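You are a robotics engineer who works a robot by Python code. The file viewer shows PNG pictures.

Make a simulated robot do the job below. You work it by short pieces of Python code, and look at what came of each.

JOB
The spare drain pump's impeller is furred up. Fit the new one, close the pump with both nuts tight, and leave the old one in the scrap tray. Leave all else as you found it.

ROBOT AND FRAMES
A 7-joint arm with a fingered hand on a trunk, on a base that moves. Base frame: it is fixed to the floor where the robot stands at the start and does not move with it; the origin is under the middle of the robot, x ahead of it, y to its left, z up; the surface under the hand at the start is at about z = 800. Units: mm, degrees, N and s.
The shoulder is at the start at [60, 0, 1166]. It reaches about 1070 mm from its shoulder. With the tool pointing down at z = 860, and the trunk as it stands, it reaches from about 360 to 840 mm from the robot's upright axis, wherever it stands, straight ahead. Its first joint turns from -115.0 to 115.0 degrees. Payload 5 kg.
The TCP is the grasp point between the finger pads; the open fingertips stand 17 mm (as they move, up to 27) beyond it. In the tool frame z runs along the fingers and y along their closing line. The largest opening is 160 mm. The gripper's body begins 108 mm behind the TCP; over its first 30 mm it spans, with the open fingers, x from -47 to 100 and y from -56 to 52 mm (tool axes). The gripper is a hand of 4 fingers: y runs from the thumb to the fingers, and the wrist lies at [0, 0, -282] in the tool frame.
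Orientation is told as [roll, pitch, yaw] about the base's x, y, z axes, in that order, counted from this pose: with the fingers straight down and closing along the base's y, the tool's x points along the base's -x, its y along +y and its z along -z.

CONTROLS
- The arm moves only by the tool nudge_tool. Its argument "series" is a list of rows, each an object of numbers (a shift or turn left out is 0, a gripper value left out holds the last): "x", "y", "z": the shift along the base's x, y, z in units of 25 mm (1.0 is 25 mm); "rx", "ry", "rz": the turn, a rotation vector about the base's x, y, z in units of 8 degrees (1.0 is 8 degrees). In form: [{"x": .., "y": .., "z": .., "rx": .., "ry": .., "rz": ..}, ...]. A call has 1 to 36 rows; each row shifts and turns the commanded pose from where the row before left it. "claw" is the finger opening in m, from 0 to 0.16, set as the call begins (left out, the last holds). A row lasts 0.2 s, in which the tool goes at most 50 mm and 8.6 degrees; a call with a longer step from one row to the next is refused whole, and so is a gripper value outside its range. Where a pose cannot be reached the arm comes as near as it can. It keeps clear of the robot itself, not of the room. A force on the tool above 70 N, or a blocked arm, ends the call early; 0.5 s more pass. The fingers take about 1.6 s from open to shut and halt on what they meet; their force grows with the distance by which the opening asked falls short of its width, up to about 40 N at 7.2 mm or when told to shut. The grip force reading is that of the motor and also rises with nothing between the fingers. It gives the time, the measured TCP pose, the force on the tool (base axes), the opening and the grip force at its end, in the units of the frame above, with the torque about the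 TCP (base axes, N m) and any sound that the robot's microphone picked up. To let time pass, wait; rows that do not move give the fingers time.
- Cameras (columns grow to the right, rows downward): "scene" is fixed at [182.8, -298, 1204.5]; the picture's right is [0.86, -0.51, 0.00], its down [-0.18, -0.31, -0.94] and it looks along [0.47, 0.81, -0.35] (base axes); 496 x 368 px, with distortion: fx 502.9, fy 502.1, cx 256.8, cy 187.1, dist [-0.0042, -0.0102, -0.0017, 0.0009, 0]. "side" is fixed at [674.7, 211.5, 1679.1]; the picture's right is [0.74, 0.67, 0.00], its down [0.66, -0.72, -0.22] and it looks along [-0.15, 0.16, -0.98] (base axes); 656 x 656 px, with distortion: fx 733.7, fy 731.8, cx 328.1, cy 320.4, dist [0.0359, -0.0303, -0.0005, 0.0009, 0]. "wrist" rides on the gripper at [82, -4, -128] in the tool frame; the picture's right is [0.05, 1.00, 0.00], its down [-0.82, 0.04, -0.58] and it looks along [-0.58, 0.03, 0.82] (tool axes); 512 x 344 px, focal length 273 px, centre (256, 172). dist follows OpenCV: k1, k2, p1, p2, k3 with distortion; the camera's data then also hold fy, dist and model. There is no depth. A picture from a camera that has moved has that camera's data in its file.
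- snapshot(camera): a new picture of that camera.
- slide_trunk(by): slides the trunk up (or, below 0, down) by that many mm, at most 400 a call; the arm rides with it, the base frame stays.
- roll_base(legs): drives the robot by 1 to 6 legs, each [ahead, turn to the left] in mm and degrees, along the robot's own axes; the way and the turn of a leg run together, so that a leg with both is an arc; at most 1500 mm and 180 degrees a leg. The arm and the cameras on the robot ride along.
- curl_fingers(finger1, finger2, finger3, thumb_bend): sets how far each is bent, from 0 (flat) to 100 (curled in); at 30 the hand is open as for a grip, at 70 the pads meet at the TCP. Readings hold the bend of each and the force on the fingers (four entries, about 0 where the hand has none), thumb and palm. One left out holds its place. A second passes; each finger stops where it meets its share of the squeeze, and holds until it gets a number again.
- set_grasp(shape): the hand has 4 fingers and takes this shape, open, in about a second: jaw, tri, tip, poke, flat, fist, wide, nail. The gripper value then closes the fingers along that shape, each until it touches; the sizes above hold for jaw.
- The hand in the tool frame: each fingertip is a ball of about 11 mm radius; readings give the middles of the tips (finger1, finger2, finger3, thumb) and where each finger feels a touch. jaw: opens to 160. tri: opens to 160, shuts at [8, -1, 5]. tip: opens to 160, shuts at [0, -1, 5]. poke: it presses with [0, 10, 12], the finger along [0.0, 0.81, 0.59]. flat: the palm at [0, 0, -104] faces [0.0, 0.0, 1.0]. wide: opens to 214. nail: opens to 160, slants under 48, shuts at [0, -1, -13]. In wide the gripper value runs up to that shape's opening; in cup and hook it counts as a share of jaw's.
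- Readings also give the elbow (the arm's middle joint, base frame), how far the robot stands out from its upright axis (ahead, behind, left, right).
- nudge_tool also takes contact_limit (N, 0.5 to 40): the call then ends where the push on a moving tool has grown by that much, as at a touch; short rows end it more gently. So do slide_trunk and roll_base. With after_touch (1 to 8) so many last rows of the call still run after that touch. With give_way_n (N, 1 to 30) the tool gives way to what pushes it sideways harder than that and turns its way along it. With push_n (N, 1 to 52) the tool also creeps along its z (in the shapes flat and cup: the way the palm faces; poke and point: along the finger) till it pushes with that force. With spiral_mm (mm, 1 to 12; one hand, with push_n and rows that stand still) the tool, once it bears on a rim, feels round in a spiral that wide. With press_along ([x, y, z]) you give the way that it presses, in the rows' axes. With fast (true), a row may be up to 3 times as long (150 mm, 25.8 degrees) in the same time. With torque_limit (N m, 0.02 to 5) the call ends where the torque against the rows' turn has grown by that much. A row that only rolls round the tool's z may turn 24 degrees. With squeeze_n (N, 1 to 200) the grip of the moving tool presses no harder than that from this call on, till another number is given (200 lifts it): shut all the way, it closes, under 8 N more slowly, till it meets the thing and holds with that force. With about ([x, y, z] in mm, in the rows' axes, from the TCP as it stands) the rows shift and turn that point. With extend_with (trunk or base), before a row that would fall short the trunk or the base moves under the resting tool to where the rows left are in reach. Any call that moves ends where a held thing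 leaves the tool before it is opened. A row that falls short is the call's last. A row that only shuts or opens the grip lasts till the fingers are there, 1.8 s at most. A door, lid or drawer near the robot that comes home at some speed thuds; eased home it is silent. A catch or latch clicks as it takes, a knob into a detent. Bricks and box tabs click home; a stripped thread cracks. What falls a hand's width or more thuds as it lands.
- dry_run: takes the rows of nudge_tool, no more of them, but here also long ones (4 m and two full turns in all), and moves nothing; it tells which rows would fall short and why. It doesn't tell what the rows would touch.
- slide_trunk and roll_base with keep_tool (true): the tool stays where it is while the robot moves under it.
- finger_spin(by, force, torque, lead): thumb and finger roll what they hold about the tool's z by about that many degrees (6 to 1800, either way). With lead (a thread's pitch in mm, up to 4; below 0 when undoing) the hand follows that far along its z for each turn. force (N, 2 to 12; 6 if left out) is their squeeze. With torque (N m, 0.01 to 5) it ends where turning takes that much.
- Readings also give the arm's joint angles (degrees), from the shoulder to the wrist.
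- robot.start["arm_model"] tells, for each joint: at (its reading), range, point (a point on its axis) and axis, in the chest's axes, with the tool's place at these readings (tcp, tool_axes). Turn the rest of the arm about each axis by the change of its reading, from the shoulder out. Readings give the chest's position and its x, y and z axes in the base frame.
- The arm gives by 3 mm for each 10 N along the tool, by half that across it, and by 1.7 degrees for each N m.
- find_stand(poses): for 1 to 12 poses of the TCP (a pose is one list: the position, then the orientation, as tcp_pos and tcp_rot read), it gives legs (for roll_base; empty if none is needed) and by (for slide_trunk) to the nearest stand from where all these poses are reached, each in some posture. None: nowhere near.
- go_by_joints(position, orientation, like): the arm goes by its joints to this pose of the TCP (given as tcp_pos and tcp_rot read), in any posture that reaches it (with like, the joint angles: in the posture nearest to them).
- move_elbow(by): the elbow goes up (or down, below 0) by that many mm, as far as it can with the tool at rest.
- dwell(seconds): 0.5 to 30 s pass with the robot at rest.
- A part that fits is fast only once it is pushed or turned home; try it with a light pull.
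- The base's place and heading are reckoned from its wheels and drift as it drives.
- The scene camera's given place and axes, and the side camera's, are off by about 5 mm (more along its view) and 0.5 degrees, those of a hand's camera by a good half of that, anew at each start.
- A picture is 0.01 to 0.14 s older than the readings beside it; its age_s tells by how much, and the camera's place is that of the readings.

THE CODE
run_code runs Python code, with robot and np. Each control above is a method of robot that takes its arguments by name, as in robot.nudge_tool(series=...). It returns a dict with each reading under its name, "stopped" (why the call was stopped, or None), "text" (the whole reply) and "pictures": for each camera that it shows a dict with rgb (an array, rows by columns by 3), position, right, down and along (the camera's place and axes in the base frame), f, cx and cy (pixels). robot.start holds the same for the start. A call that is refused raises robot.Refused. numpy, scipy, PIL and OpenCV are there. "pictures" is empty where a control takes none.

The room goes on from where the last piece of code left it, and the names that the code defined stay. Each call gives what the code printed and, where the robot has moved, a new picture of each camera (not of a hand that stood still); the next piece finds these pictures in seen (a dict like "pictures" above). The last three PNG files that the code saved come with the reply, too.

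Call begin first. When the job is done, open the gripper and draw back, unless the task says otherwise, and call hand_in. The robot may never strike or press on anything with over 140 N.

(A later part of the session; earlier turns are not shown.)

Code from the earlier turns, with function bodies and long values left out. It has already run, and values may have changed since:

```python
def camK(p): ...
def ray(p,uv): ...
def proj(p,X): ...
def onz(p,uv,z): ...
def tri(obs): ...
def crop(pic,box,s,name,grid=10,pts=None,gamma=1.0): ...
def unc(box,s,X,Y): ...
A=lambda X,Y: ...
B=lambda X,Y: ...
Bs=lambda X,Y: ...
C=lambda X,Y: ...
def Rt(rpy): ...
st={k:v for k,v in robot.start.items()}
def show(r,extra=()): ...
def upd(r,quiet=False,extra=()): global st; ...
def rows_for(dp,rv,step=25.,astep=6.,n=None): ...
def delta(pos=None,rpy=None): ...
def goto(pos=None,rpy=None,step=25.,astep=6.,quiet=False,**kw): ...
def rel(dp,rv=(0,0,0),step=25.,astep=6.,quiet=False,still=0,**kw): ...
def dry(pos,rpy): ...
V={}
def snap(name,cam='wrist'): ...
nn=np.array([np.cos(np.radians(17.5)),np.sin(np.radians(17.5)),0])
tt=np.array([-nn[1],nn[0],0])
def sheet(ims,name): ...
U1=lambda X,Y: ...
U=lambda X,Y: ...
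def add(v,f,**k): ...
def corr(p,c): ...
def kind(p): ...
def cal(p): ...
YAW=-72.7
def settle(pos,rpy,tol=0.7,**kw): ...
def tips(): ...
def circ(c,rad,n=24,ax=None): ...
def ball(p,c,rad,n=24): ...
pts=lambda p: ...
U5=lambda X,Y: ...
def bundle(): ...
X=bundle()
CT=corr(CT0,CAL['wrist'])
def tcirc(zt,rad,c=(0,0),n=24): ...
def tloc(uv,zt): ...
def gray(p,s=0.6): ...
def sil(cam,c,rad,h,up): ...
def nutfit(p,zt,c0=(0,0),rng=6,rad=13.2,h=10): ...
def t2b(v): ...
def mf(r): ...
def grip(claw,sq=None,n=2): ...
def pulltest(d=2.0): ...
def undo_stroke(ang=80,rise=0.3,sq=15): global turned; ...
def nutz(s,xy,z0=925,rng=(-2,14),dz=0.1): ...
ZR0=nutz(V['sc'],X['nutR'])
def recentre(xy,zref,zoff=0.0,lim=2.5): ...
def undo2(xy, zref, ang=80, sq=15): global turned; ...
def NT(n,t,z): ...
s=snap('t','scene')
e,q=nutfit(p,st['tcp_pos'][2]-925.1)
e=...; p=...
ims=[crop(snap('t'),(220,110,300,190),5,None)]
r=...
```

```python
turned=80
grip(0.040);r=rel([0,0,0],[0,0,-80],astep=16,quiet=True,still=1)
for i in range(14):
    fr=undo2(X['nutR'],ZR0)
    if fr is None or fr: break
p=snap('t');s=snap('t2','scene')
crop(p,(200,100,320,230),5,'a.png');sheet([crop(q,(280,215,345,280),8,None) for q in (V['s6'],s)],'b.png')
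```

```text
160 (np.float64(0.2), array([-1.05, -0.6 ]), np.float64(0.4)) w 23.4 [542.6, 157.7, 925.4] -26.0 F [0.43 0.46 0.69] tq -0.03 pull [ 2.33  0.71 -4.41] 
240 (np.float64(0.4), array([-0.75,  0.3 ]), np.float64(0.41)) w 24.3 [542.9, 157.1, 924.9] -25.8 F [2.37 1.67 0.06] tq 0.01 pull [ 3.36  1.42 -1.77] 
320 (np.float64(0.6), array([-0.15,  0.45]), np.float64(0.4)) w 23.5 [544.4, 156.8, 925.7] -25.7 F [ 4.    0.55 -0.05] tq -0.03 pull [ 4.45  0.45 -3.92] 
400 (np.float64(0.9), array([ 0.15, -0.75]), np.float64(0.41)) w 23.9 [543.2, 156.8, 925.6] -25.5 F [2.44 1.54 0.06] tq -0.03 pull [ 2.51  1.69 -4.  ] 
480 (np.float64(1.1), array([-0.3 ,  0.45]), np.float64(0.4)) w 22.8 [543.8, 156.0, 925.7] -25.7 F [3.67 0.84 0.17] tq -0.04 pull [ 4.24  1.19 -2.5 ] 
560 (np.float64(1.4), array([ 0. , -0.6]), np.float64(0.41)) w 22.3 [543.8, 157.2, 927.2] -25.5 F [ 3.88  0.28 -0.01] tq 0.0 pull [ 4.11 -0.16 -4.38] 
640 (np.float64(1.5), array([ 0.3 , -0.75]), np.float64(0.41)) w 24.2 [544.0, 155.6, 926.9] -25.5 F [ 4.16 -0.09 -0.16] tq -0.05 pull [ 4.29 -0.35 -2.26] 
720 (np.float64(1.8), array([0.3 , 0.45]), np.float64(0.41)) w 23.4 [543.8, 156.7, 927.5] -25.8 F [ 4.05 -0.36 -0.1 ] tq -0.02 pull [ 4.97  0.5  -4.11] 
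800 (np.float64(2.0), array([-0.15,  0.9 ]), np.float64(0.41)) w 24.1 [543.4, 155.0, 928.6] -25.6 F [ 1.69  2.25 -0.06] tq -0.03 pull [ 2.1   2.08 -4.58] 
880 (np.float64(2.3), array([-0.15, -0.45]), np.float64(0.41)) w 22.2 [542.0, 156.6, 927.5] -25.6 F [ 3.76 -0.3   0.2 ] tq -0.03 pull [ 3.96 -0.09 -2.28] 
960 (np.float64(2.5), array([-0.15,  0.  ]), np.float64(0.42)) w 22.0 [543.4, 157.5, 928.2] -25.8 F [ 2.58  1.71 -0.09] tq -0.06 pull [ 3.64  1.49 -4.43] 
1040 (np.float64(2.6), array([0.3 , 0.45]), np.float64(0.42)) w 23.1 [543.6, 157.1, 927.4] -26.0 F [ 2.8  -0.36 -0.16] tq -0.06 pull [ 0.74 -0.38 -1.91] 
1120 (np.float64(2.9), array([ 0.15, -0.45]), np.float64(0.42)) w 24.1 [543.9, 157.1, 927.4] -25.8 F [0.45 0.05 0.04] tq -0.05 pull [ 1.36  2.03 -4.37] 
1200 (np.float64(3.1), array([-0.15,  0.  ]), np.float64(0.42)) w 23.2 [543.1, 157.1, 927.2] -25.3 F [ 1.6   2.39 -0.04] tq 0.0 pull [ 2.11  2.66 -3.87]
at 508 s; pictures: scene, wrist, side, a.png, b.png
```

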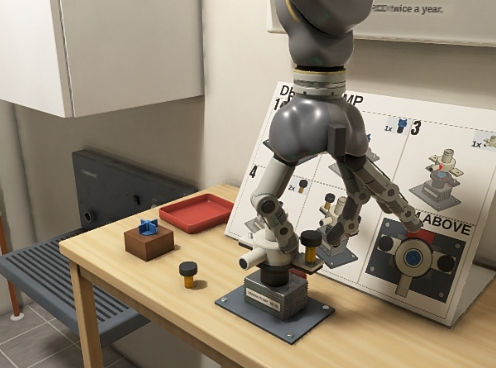

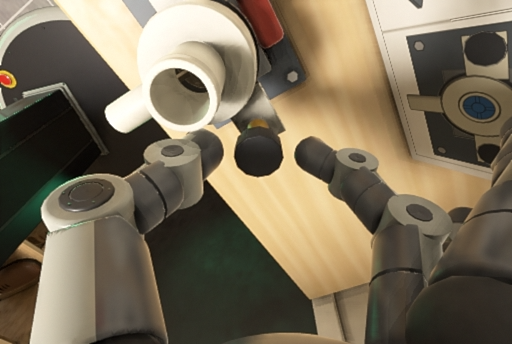

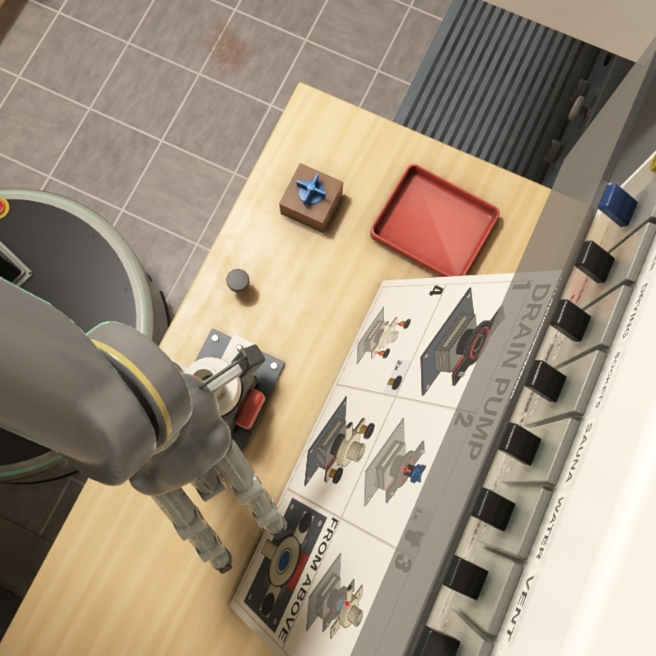

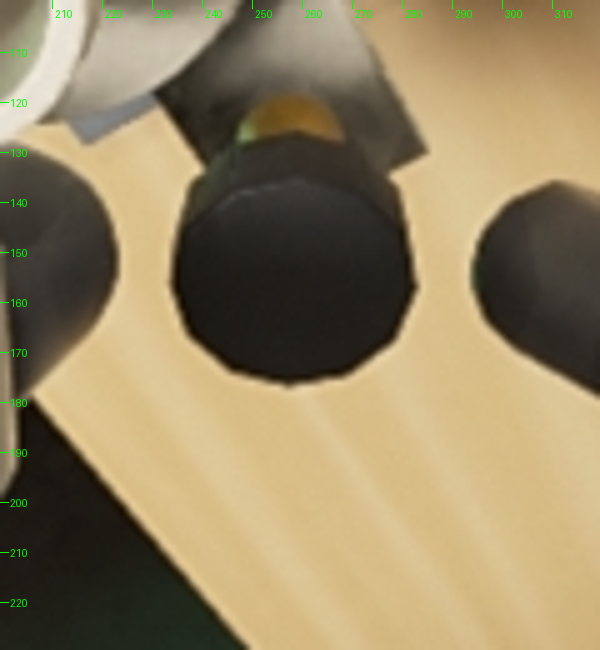

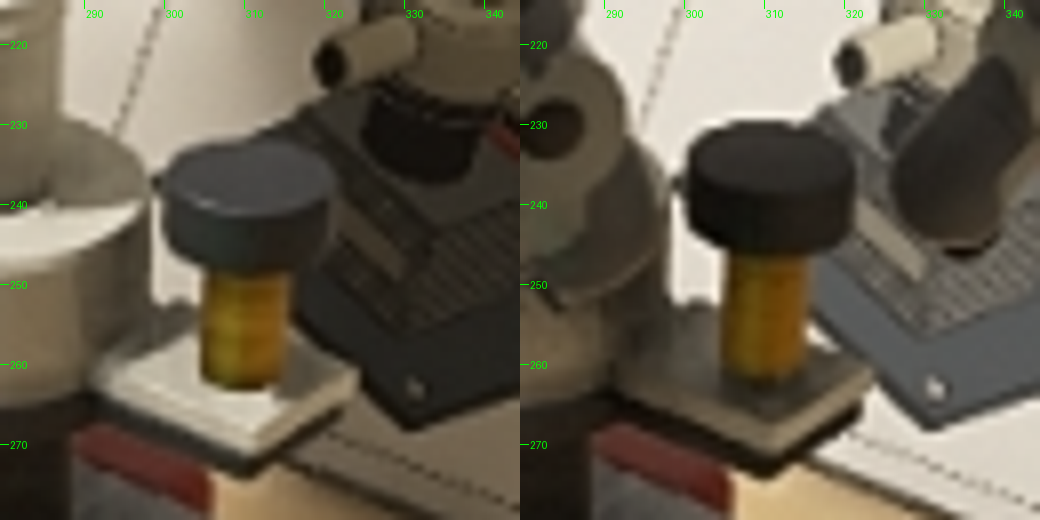

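```python
def undo2(xy,zref,ang=80,sq=15):
    global turned
    info=recentre(xy,zref)
    r=grip(0.0,sq,3); w=r['grip_width']
    r=rel([0,0,0.2],[0,0,ang],astep=8,quiet=True,still=3);turned+=ang
    if r['stopped']: show(r);return None
    f0=mf(r);tq=r['wrist_torque'][2]
    f1=pulltest(2.0);up=2.0
    if f1[2]>-3: f1=pulltest(1.5);up+=1.5
    free=f1[2]>-2.5
    print(turned,info[0],'w',w,st['tcp_pos'],st['tcp_rot'][2],'F',f0,'tq',tq,'pull',up,f1,'FREE?' if free else '')
    if free: return True
    rel([0,0,-up],quiet=True)
    grip(0.040)
    r=rel([0,0,0],[0,0,-ang],astep=16,quiet=True,still=1)
    if r['stopped']: show(r);return None
    return False
for i in range(12):
    fr=undo2(X['nutR'],ZR0)
    if fr is None or fr: break
if fr:
    for d in (4,8):
        r=rel([0,0,d],step=1.5,contact_limit=3,still=2)
        if r['stopped']:break
p=snap('t');s=snap('t2','scene')
crop(p,(200,100,320,230),5,'a.png');sheet([crop(q,(280,215,345,280),8,None) for q in (V['s6'],s)],'b.png')
```

```text
1280 3.3 w 23.4 [543.0, 157.3, 927.7] -25.6 F [ 3.89 -0.3  -0.41] tq -0.03 pull 3.5 [ 4.17  0.39 -4.78] 
1360 3.7 w 24.4 [543.4, 156.0, 929.9] -25.9 F [ 4.27  0.6  -0.19] tq -0.04 pull 2.0 [ 4.5   0.28 -4.3 ] 
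1440 3.8 w 24.7 [544.5, 157.6, 928.3] -25.7 F [1.88 2.61 0.03] tq -0.05 pull 2.0 [ 2.37  2.7  -4.17] 
1520 4.0 w 23.3 [543.5, 157.0, 929.2] -25.7 F [2.81 1.22 0.21] tq -0.02 pull 2.0 [ 2.2   2.23 -3.65] 
1600 4.3 w 23.1 [543.3, 156.7, 929.7] -25.5 F [3.85 0.26 0.37] tq -0.02 pull 3.5 [ 4.28 -0.11 -5.33] 
1680 4.4 w 23.3 [543.9, 156.4, 929.5] -25.8 F [ 3.48  0.13 -3.42] tq -0.05 pull 2.0 [ 2.64  1.01 -4.81] 
1760 4.6 w 25.0 [543.6, 156.2, 929.9] -26.1 F [ 1.43  2.11 -0.43] tq -0.03 pull 2.0 [ 1.36  1.71 -4.38] 
1840 4.8 w 23.6 [542.8, 157.3, 933.7] -25.9 F [0.96 0.63 0.08] tq -0.03 pull 3.5 [-0.27  0.04 -0.08] FREE?
clock:589.0 | stopped:None | tcp_pos:[542.6, 156.1, 938.3] | tcp_rot:[0.2, 0.2, -25.9] | contact_force:[-0.5, 0.3, -0.1] | wrist_torque:[-0.02, 0.01, -0.01] | grip_width:23.6 | gripper_force:15.5
clock:590.8 | stopped:None | tcp_pos:[542.7, 156.3, 945.9] | tcp_rot:[0.2, 0.1, -25.9] | contact_force:[0.2, -0.3, -0.9] | wrist_torque:[0.0, -0.01, 0.02] | grip_width:23.6 | gripper_force:15.4
at 591 s; pictures: scene, wrist, side, a.png, b.png
```

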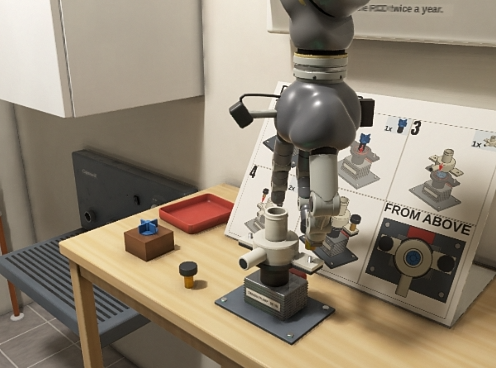

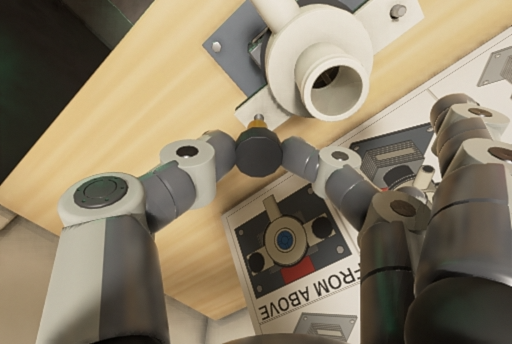

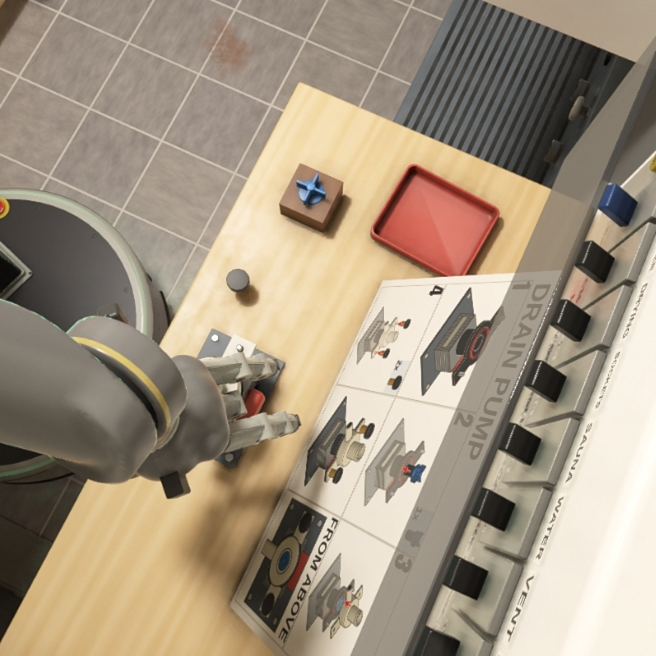

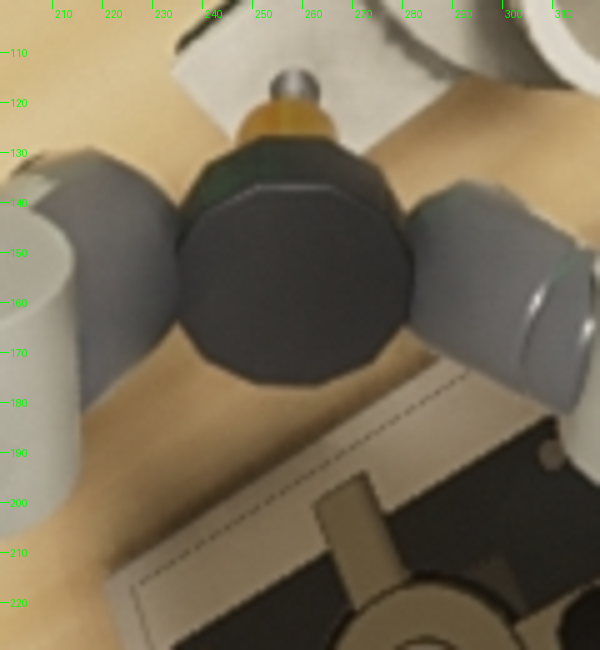

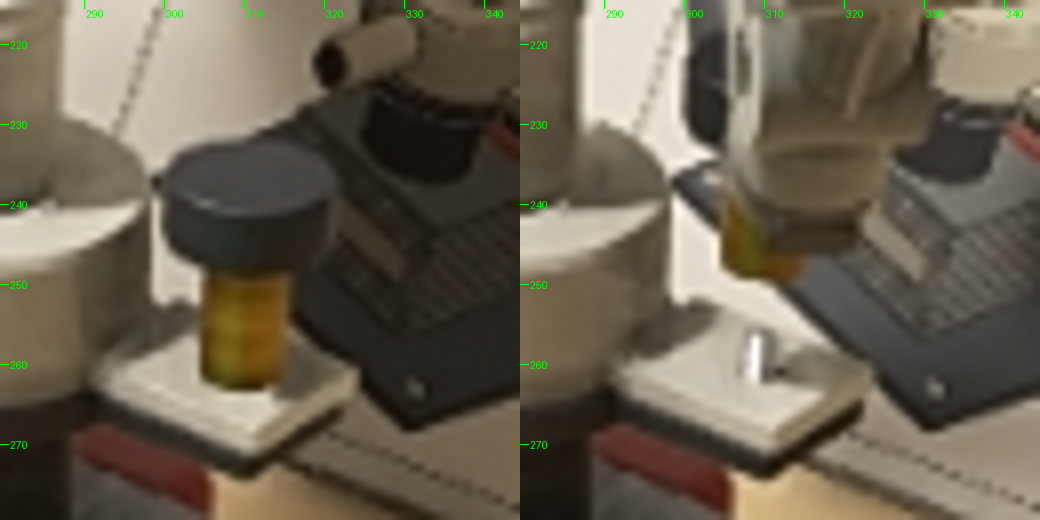

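```python
spotR=NT(515,228,0)
r=rel([0,0,55],step=10)
r=goto(spotR+[0,0,1000],[0,0,YAW],step=12,astep=5)
r=goto(spotR+[0,0,870],[0,0,YAW],step=12)
r=rel([0,0,-25],step=4,contact_limit=3)
r=rel([0,0,0],still=2)
r=rel([0,0,-20],step=0.7,contact_limit=2);r=upd(robot.dwell(seconds=0.6));print(mf(r))
s=snap('t','scene');p=snap('t2')
crop(s,(120,210,240,310),7,'a.png');crop(p,(190,80,330,220),5,'b.png')
```

```text
clock:592.5 | stopped:None | tcp_pos:[542.5, 155.7, 1001.4] | tcp_rot:[0.2, 0.1, -25.9] | contact_force:[1.0, -0.2, -0.1] | wrist_torque:[0.0, 0.04, -0.01] | grip_width:23.6 | gripper_force:15.0
clock:597.1 | stopped:None | tcp_pos:[421.6, 372.0, 999.1] | tcp_rot:[-0.1, -0.2, -72.2] | contact_force:[0.4, 0.0, 0.5] | wrist_torque:[-0.02, 0.02, 0.02] | grip_width:23.6 | gripper_force:15.2
clock:599.7 | stopped:None | tcp_pos:[425.1, 372.6, 870.8] | tcp_rot:[-0.1, 0.0, -73.3] | contact_force:[-0.1, -0.1, -0.3] | wrist_torque:[-0.02, 0.01, 0.01] | grip_width:23.6 | gripper_force:14.2
clock:601.5 | stopped:None | tcp_pos:[424.3, 374.1, 844.8] | tcp_rot:[-0.1, 0.0, -73.3] | contact_force:[1.3, 0.1, -0.5] | wrist_torque:[0.0, -0.01, -0.01] | grip_width:23.6 | gripper_force:15.1
clock:602.2 | stopped:None | tcp_pos:[424.2, 374.1, 844.8] | tcp_rot:[0.0, 0.1, -73.3] | contact_force:[-0.3, -0.6, -0.4] | wrist_torque:[-0.01, -0.02, 0.0] | grip_width:23.6 | gripper_force:15.3
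clock:606.0 | stopped:stopped in row 17: the force on the tool changed by as much as was asked; the commanded pose now lies on the row's line, as far along as the tool got | tcp_pos:[424.4, 372.2, 833.7] | tcp_rot:[0.0, 0.1, -73.3] | contact_force:[-0.5, -0.8, 1.0] | wrist_torque:[0.0, 0.0, 0.01] | grip_width:24.1 | gripper_force:15.2
clock:606.6 | stopped:None | tcp_pos:[424.4, 372.2, 833.7] | tcp_rot:[0.0, 0.1, -73.3] | contact_force:[0.2, 0.0, 0.5] | wrist_torque:[0.02, 0.02, 0.01] | grip_width:24.1 | gripper_force:14.9
[ 0.24 -0.55  0.75]
at 607 s; pictures: scene, wrist, side, a.png, b.png
```

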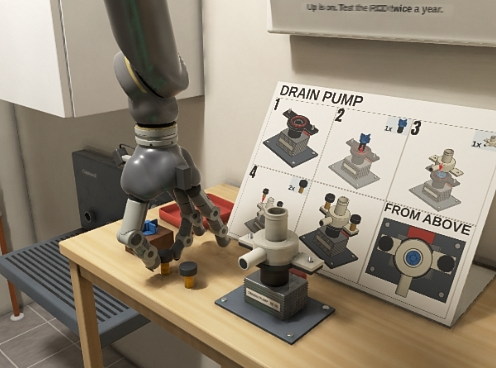

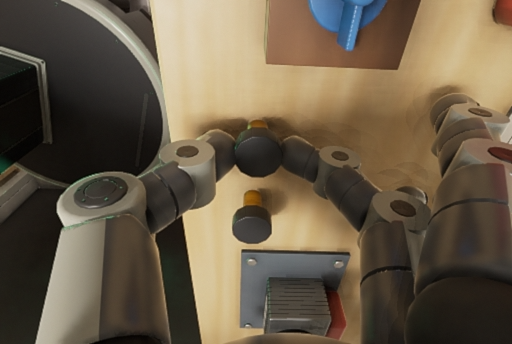

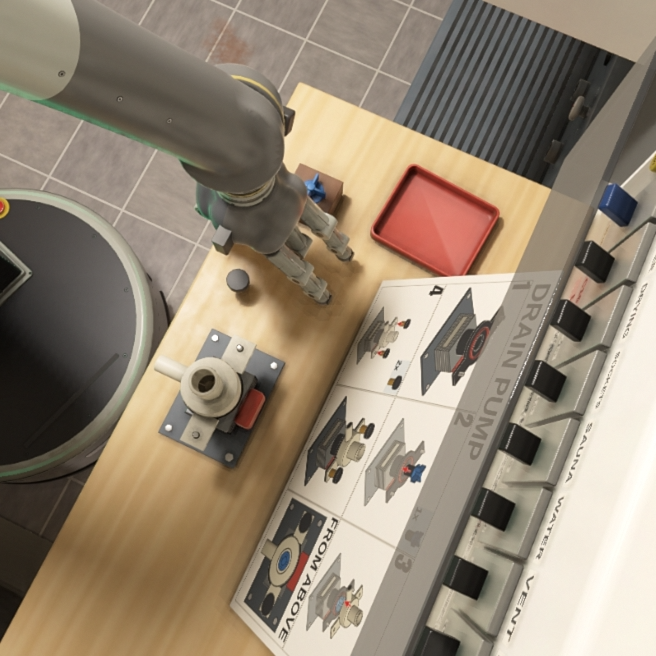

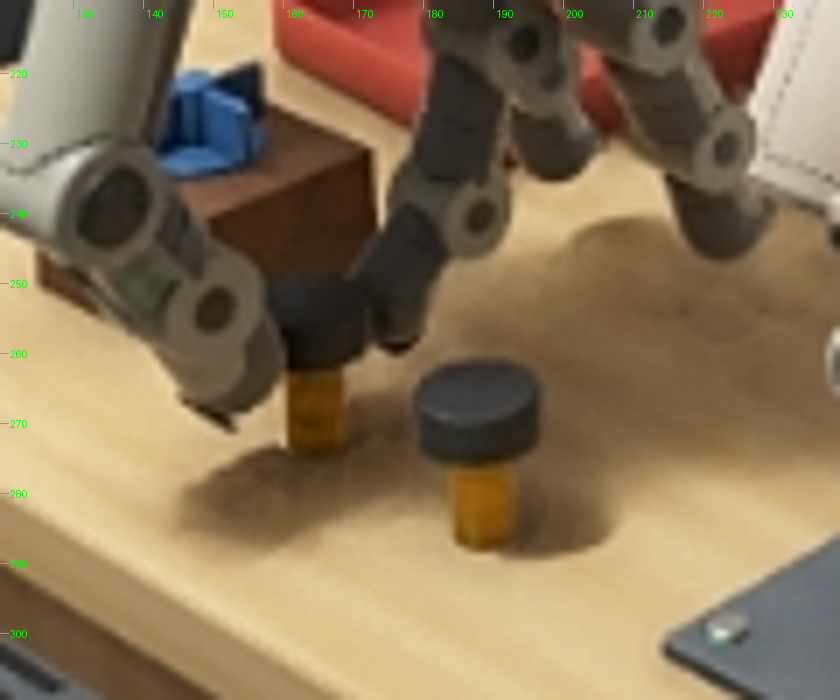

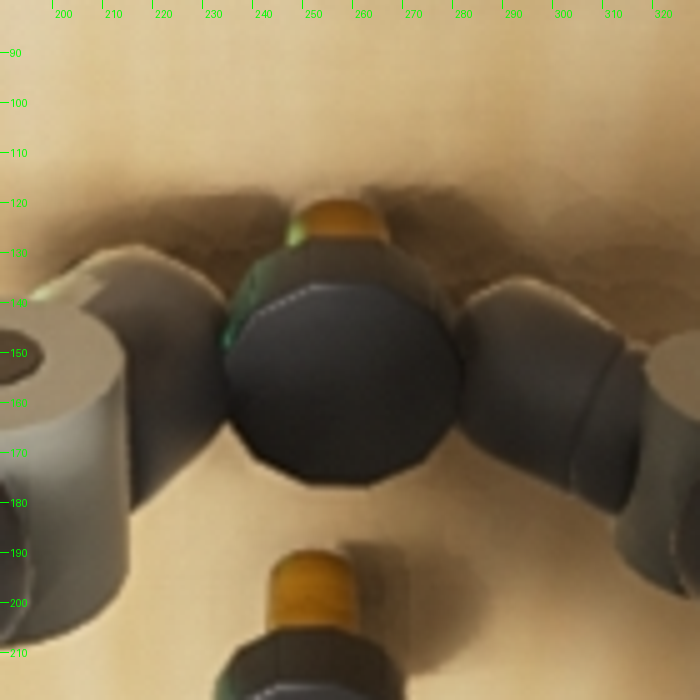

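```python
r=rel([0,0,-0.3],still=3);print(mf(r))
PR=np.array(st['tcp_pos'])
grip(0.03,n=3);grip(0.046,n=3)
p=snap('t2');print(nutfit(p,0))
r=rel([0,0,40],step=8)
r=goto([425,373,1000],[0,0,YAW],step=20)
r=goto([520,204,1000],[0,0,YAW],step=20,claw=0.05)
r=rel([0,0,-22],step=8,still=2)
p=snap('c0');s=snap('c0s','scene')
zt=st['tcp_pos'][2]-949.1
crop(p,(190,40,330,200),6,'a.png',pts=np.vstack([tcirc(zt,15),tcirc(zt,11.5)]));print(zt)
```

```text
clock:607.5 | stopped:None | tcp_pos:[424.4, 372.2, 833.7] | tcp_rot:[0.0, 0.1, -73.3] | contact_force:[-0.2, -0.3, 0.7] | wrist_torque:[0.0, -0.01, 0.01] | grip_width:24.1 | gripper_force:15.8
[-0.16 -0.13  0.29]
(array([-0.75, -0.15,  0.  ]), np.float64(0.29))
clock:611.4 | stopped:None | tcp_pos:[424.6, 371.8, 873.4] | tcp_rot:[0.0, 0.1, -73.3] | contact_force:[0.2, -0.9, 0.0] | wrist_torque:[0.01, 0.0, 0.01] | grip_width:45.8 | gripper_force:0.1
clock:613.2 | stopped:None | tcp_pos:[425.1, 374.9, 999.1] | tcp_rot:[0.1, 0.0, -72.9] | contact_force:[0.3, 0.1, 0.0] | wrist_torque:[-0.02, 0.0, 0.03] | grip_width:45.9 | gripper_force:0.0
clock:615.8 | stopped:None | tcp_pos:[520.7, 203.7, 1000.9] | tcp_rot:[0.0, 0.1, -72.3] | contact_force:[-0.6, 0.1, -0.4] | wrist_torque:[0.02, 0.02, 0.01] | grip_width:49.5 | gripper_force:0.0
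clock:616.9 | stopped:None | tcp_pos:[519.1, 202.9, 979.1] | tcp_rot:[0.0, 0.1, -72.3] | contact_force:[-0.5, 0.3, 0.3] | wrist_torque:[-0.01, -0.01, -0.01] | grip_width:49.5 | gripper_force:0.1
30.0
at 617 s; pictures: scene, wrist, side, a.png
```

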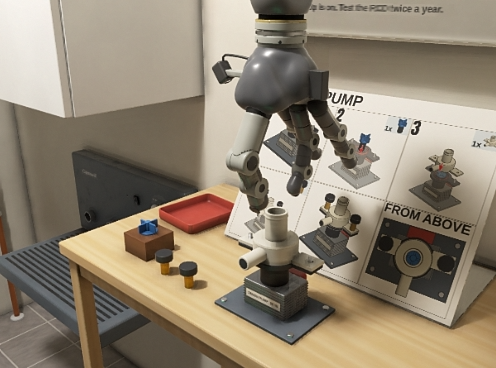

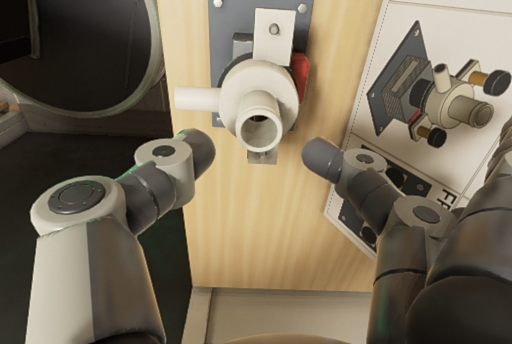

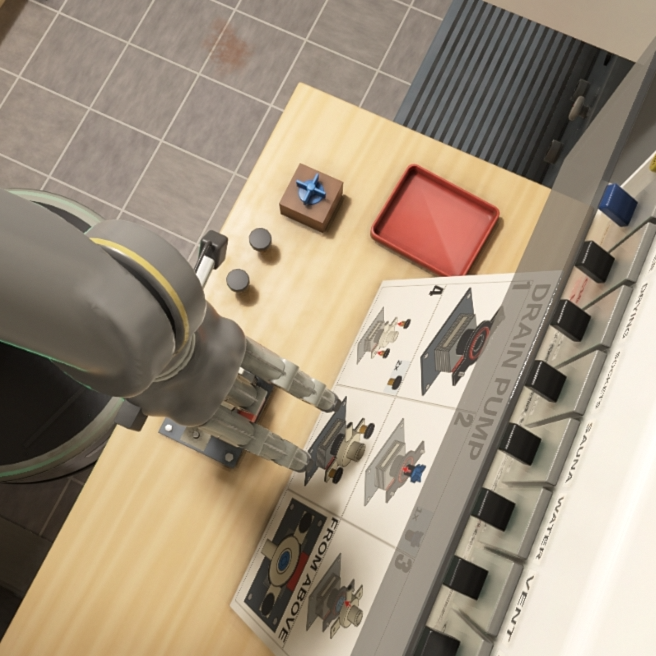

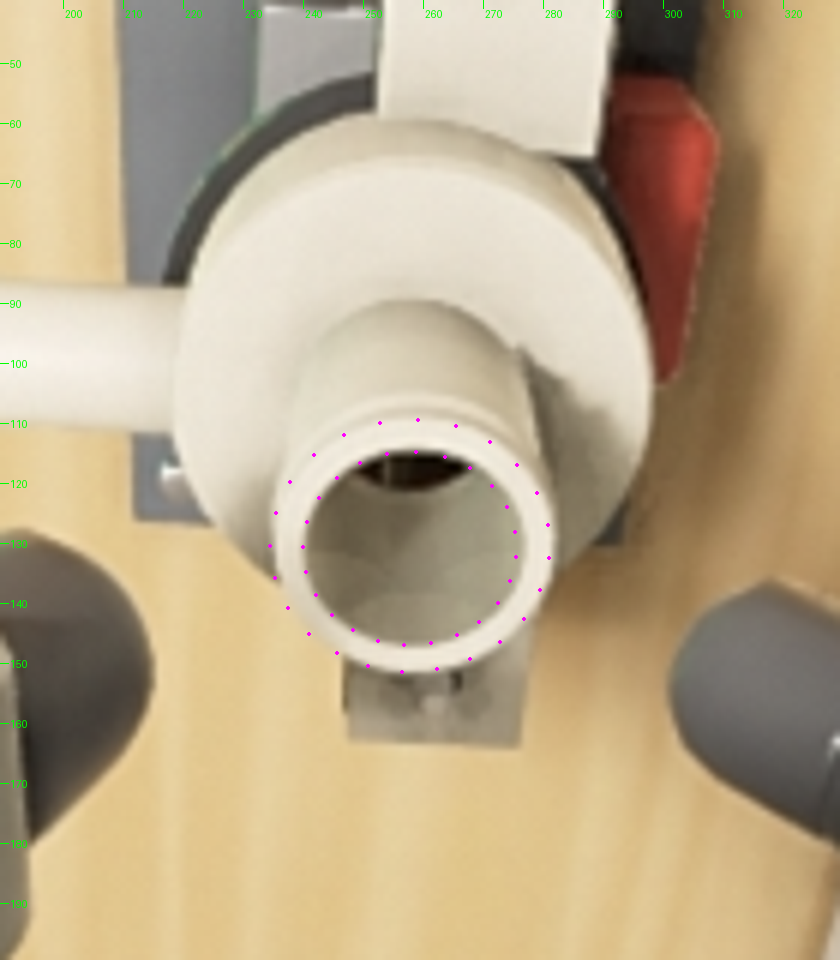

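```python
r=rel(t2b([0,0.5,0])+[0,0,-38.5],step=4,contact_limit=4);r=rel([0,0,0],still=2)
p0=snap('cov_open')
r=grip(0.0,25,4);show(r,['finger forces','touch'])
r=upd(robot.dwell(seconds=0.6));print(mf(r));PC=np.array(st['tcp_pos']);RC=np.array(st['tcp_rot'])
p=snap('cov_grip');s=snap('cov_grip_s','scene')
for d in (2,3,4):
    r=rel([0,0,d],step=1,contact_limit=8,still=3);print(mf(r))
    if r['stopped']:break
p2=snap('cov_9');s2=snap('cov_9s','scene')
sheet([crop(q,(170,20,340,220),4,None) for q in (p,p2)],'a.png');sheet([crop(q,(230,195,330,290),7,None) for q in (s,s2)],'b.png')
```

```text
clock:619.3 | stopped:None | tcp_pos:[519.2, 203.1, 940.4] | tcp_rot:[0.0, 0.1, -72.3] | contact_force:[-0.5, 0.2, 0.2] | wrist_torque:[-0.01, -0.01, 0.0] | grip_width:49.5 | gripper_force:0.1
clock:620.0 | stopped:None | tcp_pos:[519.1, 203.0, 940.6] | tcp_rot:[0.1, 0.1, -72.3] | contact_force:[-0.1, -0.2, 0.3] | wrist_torque:[-0.01, 0.02, 0.02] | grip_width:49.5 | gripper_force:0.1
clock:622.4 | stopped:None | tcp_pos:[519.2, 203.0, 940.3] | tcp_rot:[0.1, 0.1, -72.3] | contact_force:[-0.8, -0.4, 0.2] | wrist_torque:[-0.02, -0.05, -0.01] | grip_width:23.4 | gripper_force:25.6 | finger forces:[0.0, 24.2, 0.0, 0.0, 23.7, 0.0] | touch:[None, [-0.1, 14.3, 6.1], None, [0.2, -14.6, 3.7]]
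clock:623.0 | stopped:None | tcp_pos:[519.2, 203.0, 940.3] | tcp_rot:[0.1, 0.1, -72.3] | contact_force:[0.6, -0.1, -0.4] | wrist_torque:[0.01, 0.0, 0.02] | grip_width:23.4 | gripper_force:24.7
[ 0.46 -0.33  0.08]
clock:624.2 | stopped:None | tcp_pos:[520.3, 203.7, 942.4] | tcp_rot:[0.1, 0.1, -72.3] | contact_force:[1.0, 0.4, -0.2] | wrist_torque:[0.03, -0.06, -0.03] | grip_width:23.4 | gripper_force:24.9
[0.34 0.44 0.61]
clock:625.6 | stopped:None | tcp_pos:[519.8, 203.4, 945.3] | tcp_rot:[0.1, 0.1, -72.3] | contact_force:[0.8, 1.5, -0.7] | wrist_torque:[0.02, -0.03, 0.0] | grip_width:23.4 | gripper_force:24.7
[ 0.38  0.1  -0.3 ]
clock:627.2 | stopped:None | tcp_pos:[520.6, 204.7, 949.9] | tcp_rot:[0.1, 0.1, -72.3] | contact_force:[0.6, 0.1, -0.5] | wrist_torque:[0.01, -0.02, -0.02] | grip_width:23.4 | gripper_force:25.0
[ 0.04 -0.02 -0.82]
at 627 s; pictures: scene, wrist, side, a.png, b.png
```

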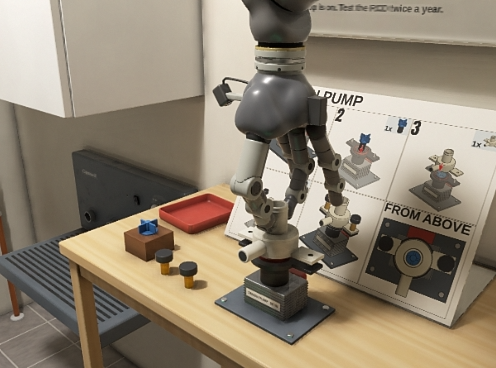

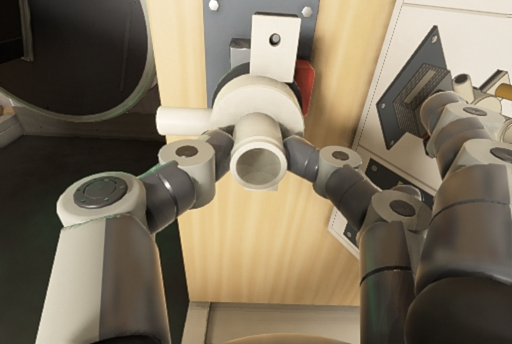

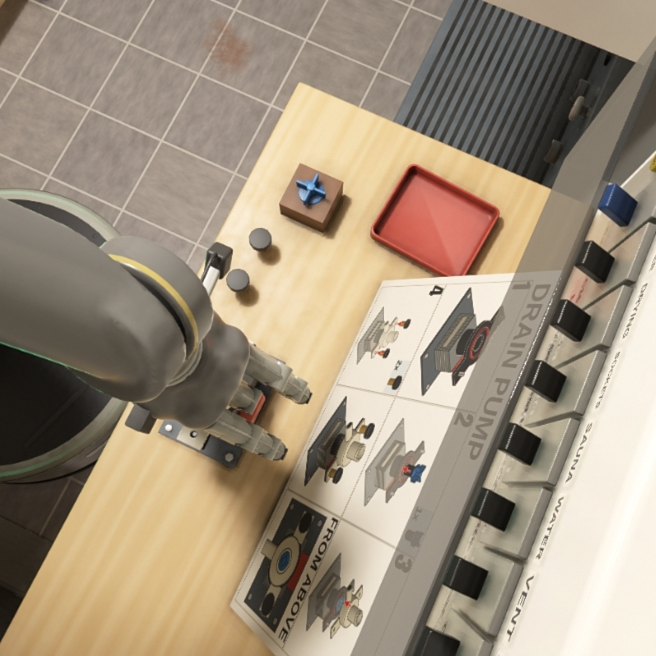

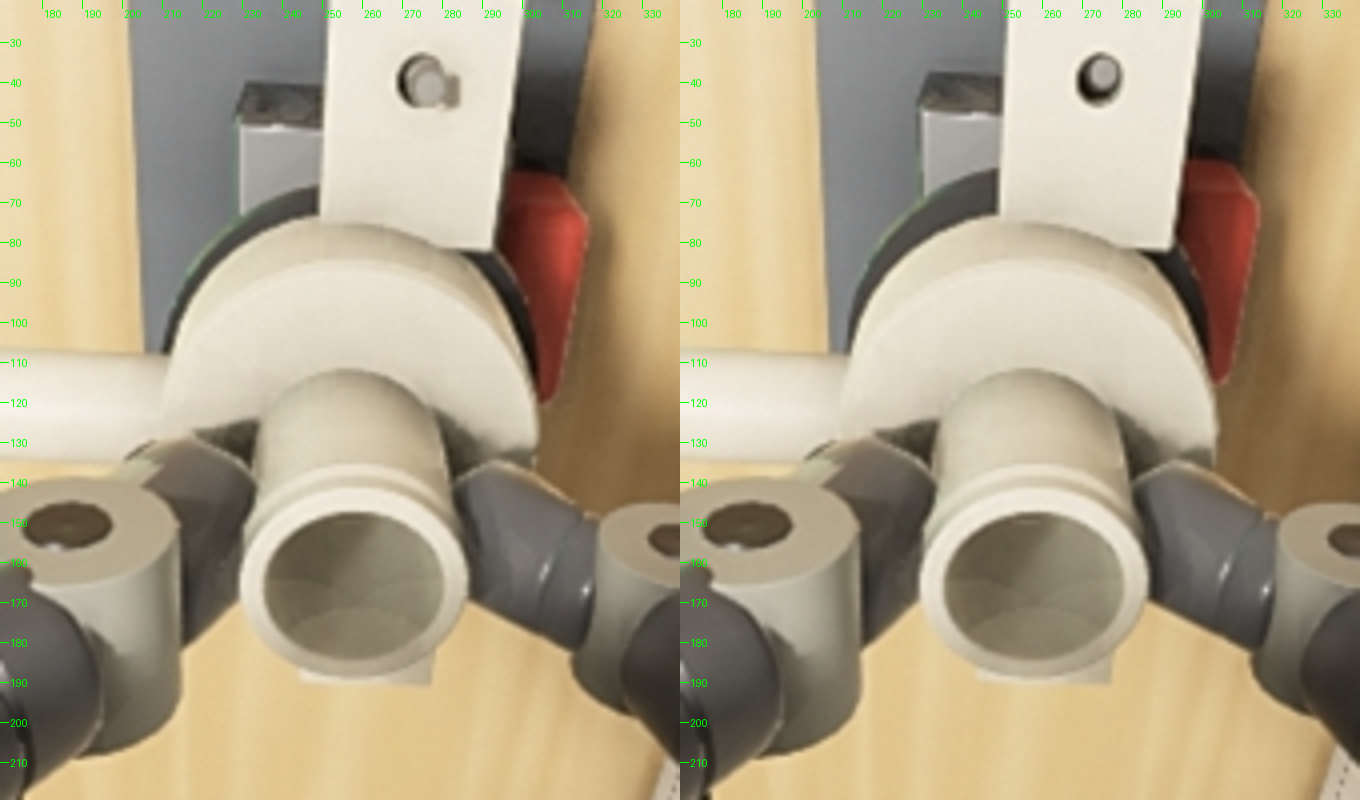

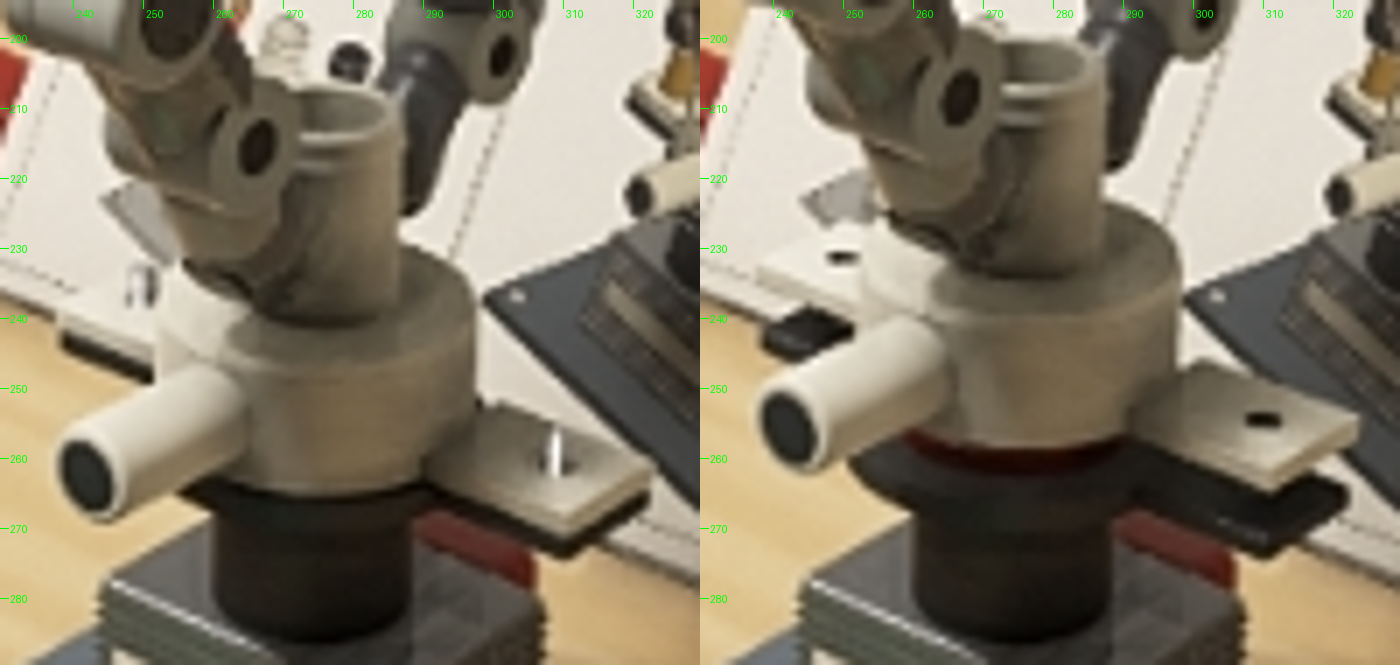

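```python
ims=[];ims2=[]
for d,k in ((5,14),(10,24),(20,44)):
    r=rel([0,0,d],step=2,contact_limit=6,still=2)
    ims.append(crop(snap(f'cov_{k}s','scene'),(230,165,330,290),5,None));ims2.append(crop(snap(f'cov_{k}'),(190,0,330,140),3.5,None))
    if r['stopped']:break
sheet(ims,'a.png');sheet(ims2,'b.png')
c=cal(V['c0'])
for uv in [(193,287),(375,292),(325,213),(160,10)]:
    q=onz(c,uv,800);print(uv,q,q@nn,q@tt)
```

```text
clock:628.4 | stopped:None | tcp_pos:[520.7, 203.5, 955.7] | tcp_rot:[0.1, 0.1, -72.3] | contact_force:[0.8, -0.1, -0.9] | wrist_torque:[0.0, 0.0, 0.0] | grip_width:23.3 | gripper_force:25.2
clock:630.0 | stopped:None | tcp_pos:[520.5, 202.4, 964.6] | tcp_rot:[0.1, 0.1, -72.3] | contact_force:[0.1, -0.5, -0.8] | wrist_torque:[0.0, 0.01, 0.0] | grip_width:23.3 | gripper_force:24.7
clock:632.6 | stopped:None | tcp_pos:[521.1, 203.3, 985.0] | tcp_rot:[0.1, 0.1, -72.3] | contact_force:[-0.2, -1.0, -1.0] | wrist_torque:[0.0, 0.0, -0.01] | grip_width:23.3 | gripper_force:25.3
(193, 287) [ 549.45 -228.09  800.  ] 455.43217117937047 -382.75933567351467
(375, 292) [ 895.52 -118.05  800.  ] 818.5785504697553 -381.871664724626
(325, 213) [695.16  38.86 800.  ] 674.6658798352247 -171.98065939443637
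(160, 10) [412.49 221.69 800.  ] 460.05953782080417 87.38997770195535
at 633 s; pictures: scene, wrist, side, a.png, b.png
```

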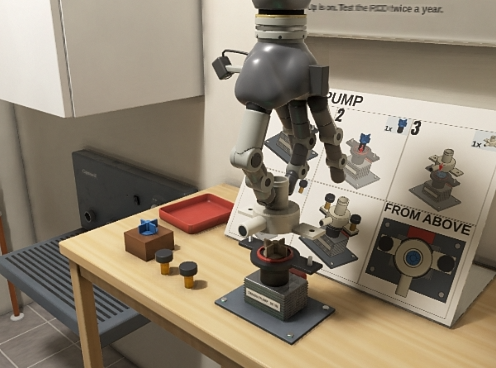

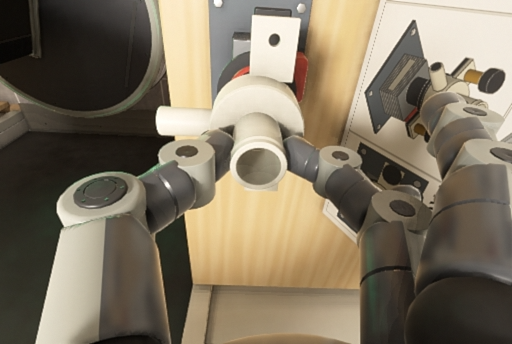

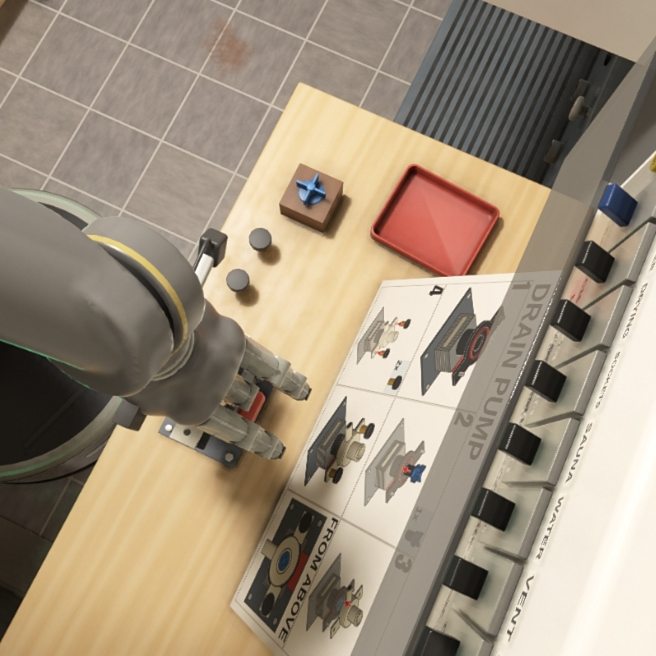

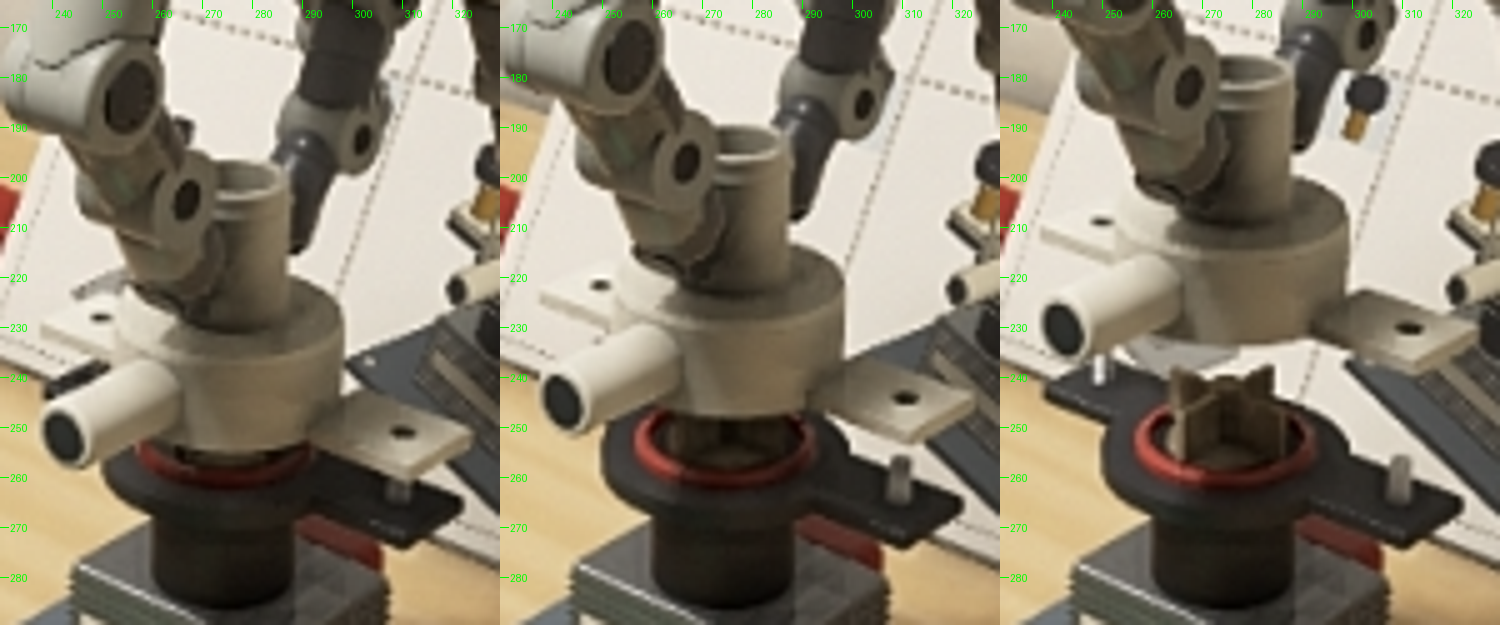

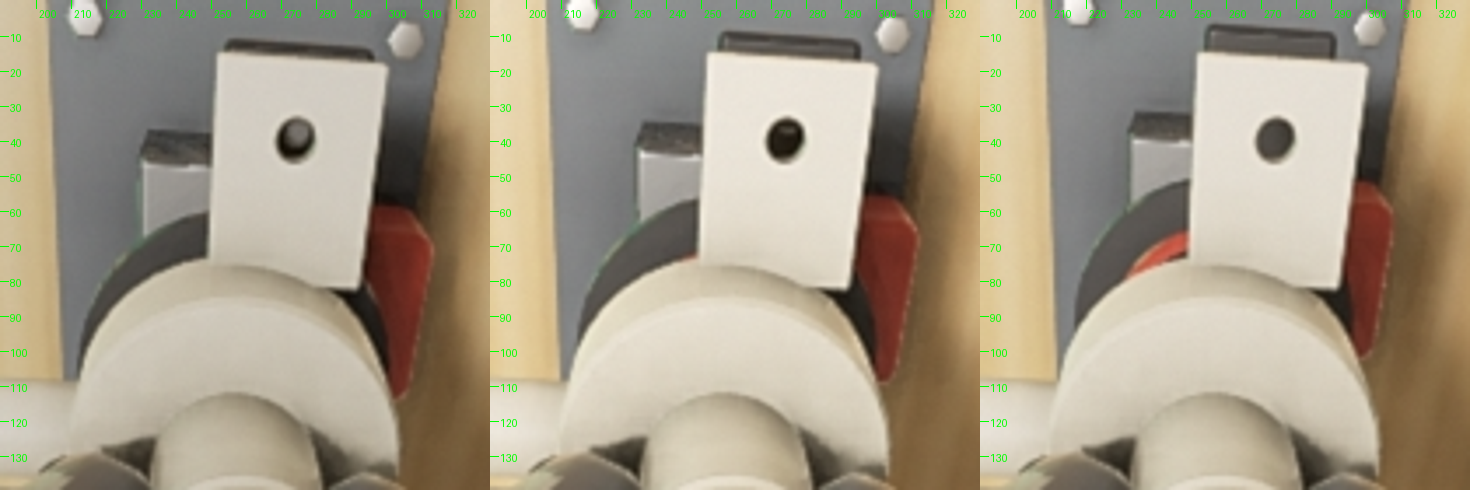

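```python
spotC=NT(528,-135,0)
r=rel([0,0,10],step=5)
r=goto(spotC+[0,0,995],step=12)
r=goto(spotC+[0,0,880],step=10)
r=rel([0,0,-16],step=3,contact_limit=3)
if not r['stopped']:
    r=rel([0,0,0],still=2)
    r=rel([0,0,-24],step=0.7,contact_limit=2.5)
r=upd(robot.dwell(seconds=0.6));print(mf(r))
p=snap('t2');crop(p,(150,0,350,220),4,'b.png')
```

```text
clock:633.4 | stopped:None | tcp_pos:[520.2, 204.4, 994.4] | tcp_rot:[0.1, 0.0, -72.4] | contact_force:[0.4, -0.1, -0.2] | wrist_torque:[0.02, -0.01, -0.01] | grip_width:23.3 | gripper_force:25.3
clock:636.7 | stopped:None | tcp_pos:[544.4, 29.0, 994.2] | tcp_rot:[0.1, 0.1, -72.2] | contact_force:[0.0, -0.4, -1.4] | wrist_torque:[0.02, -0.01, -0.01] | grip_width:23.4 | gripper_force:25.2
clock:639.5 | stopped:None | tcp_pos:[543.5, 30.7, 880.6] | tcp_rot:[0.0, 0.0, -72.2] | contact_force:[-0.1, -0.1, -0.3] | wrist_torque:[-0.02, 0.02, -0.01] | grip_width:23.4 | gripper_force:25.0
clock:641.1 | stopped:None | tcp_pos:[543.7, 30.5, 863.0] | tcp_rot:[0.0, 0.0, -72.2] | contact_force:[-0.3, -1.2, -0.8] | wrist_torque:[0.01, -0.02, -0.01] | grip_width:23.4 | gripper_force:24.9
clock:641.8 | stopped:None | tcp_pos:[543.6, 30.4, 863.3] | tcp_rot:[0.1, 0.0, -72.2] | contact_force:[0.7, 0.1, 0.7] | wrist_torque:[0.0, -0.01, 0.0] | grip_width:23.4 | gripper_force:24.9
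clock:645.6 | stopped:stopped in row 16: the force on the tool changed by as much as was asked; the commanded pose now lies on the row's line, as far along as the tool got | tcp_pos:[544.6, 29.9, 853.5] | tcp_rot:[0.1, 0.0, -72.2] | contact_force:[0.9, -0.7, 1.5] | wrist_torque:[0.01, -0.04, 0.01] | grip_width:22.3 | gripper_force:24.6
clock:646.2 | stopped:None | tcp_pos:[544.6, 29.9, 853.5] | tcp_rot:[0.1, 0.0, -72.2] | contact_force:[-0.4, 0.0, 0.9] | wrist_torque:[0.0, -0.03, -0.02] | grip_width:22.3 | gripper_force:25.6
[-0.31  0.27  0.82]
at 646 s; pictures: scene, wrist, side, b.png
```

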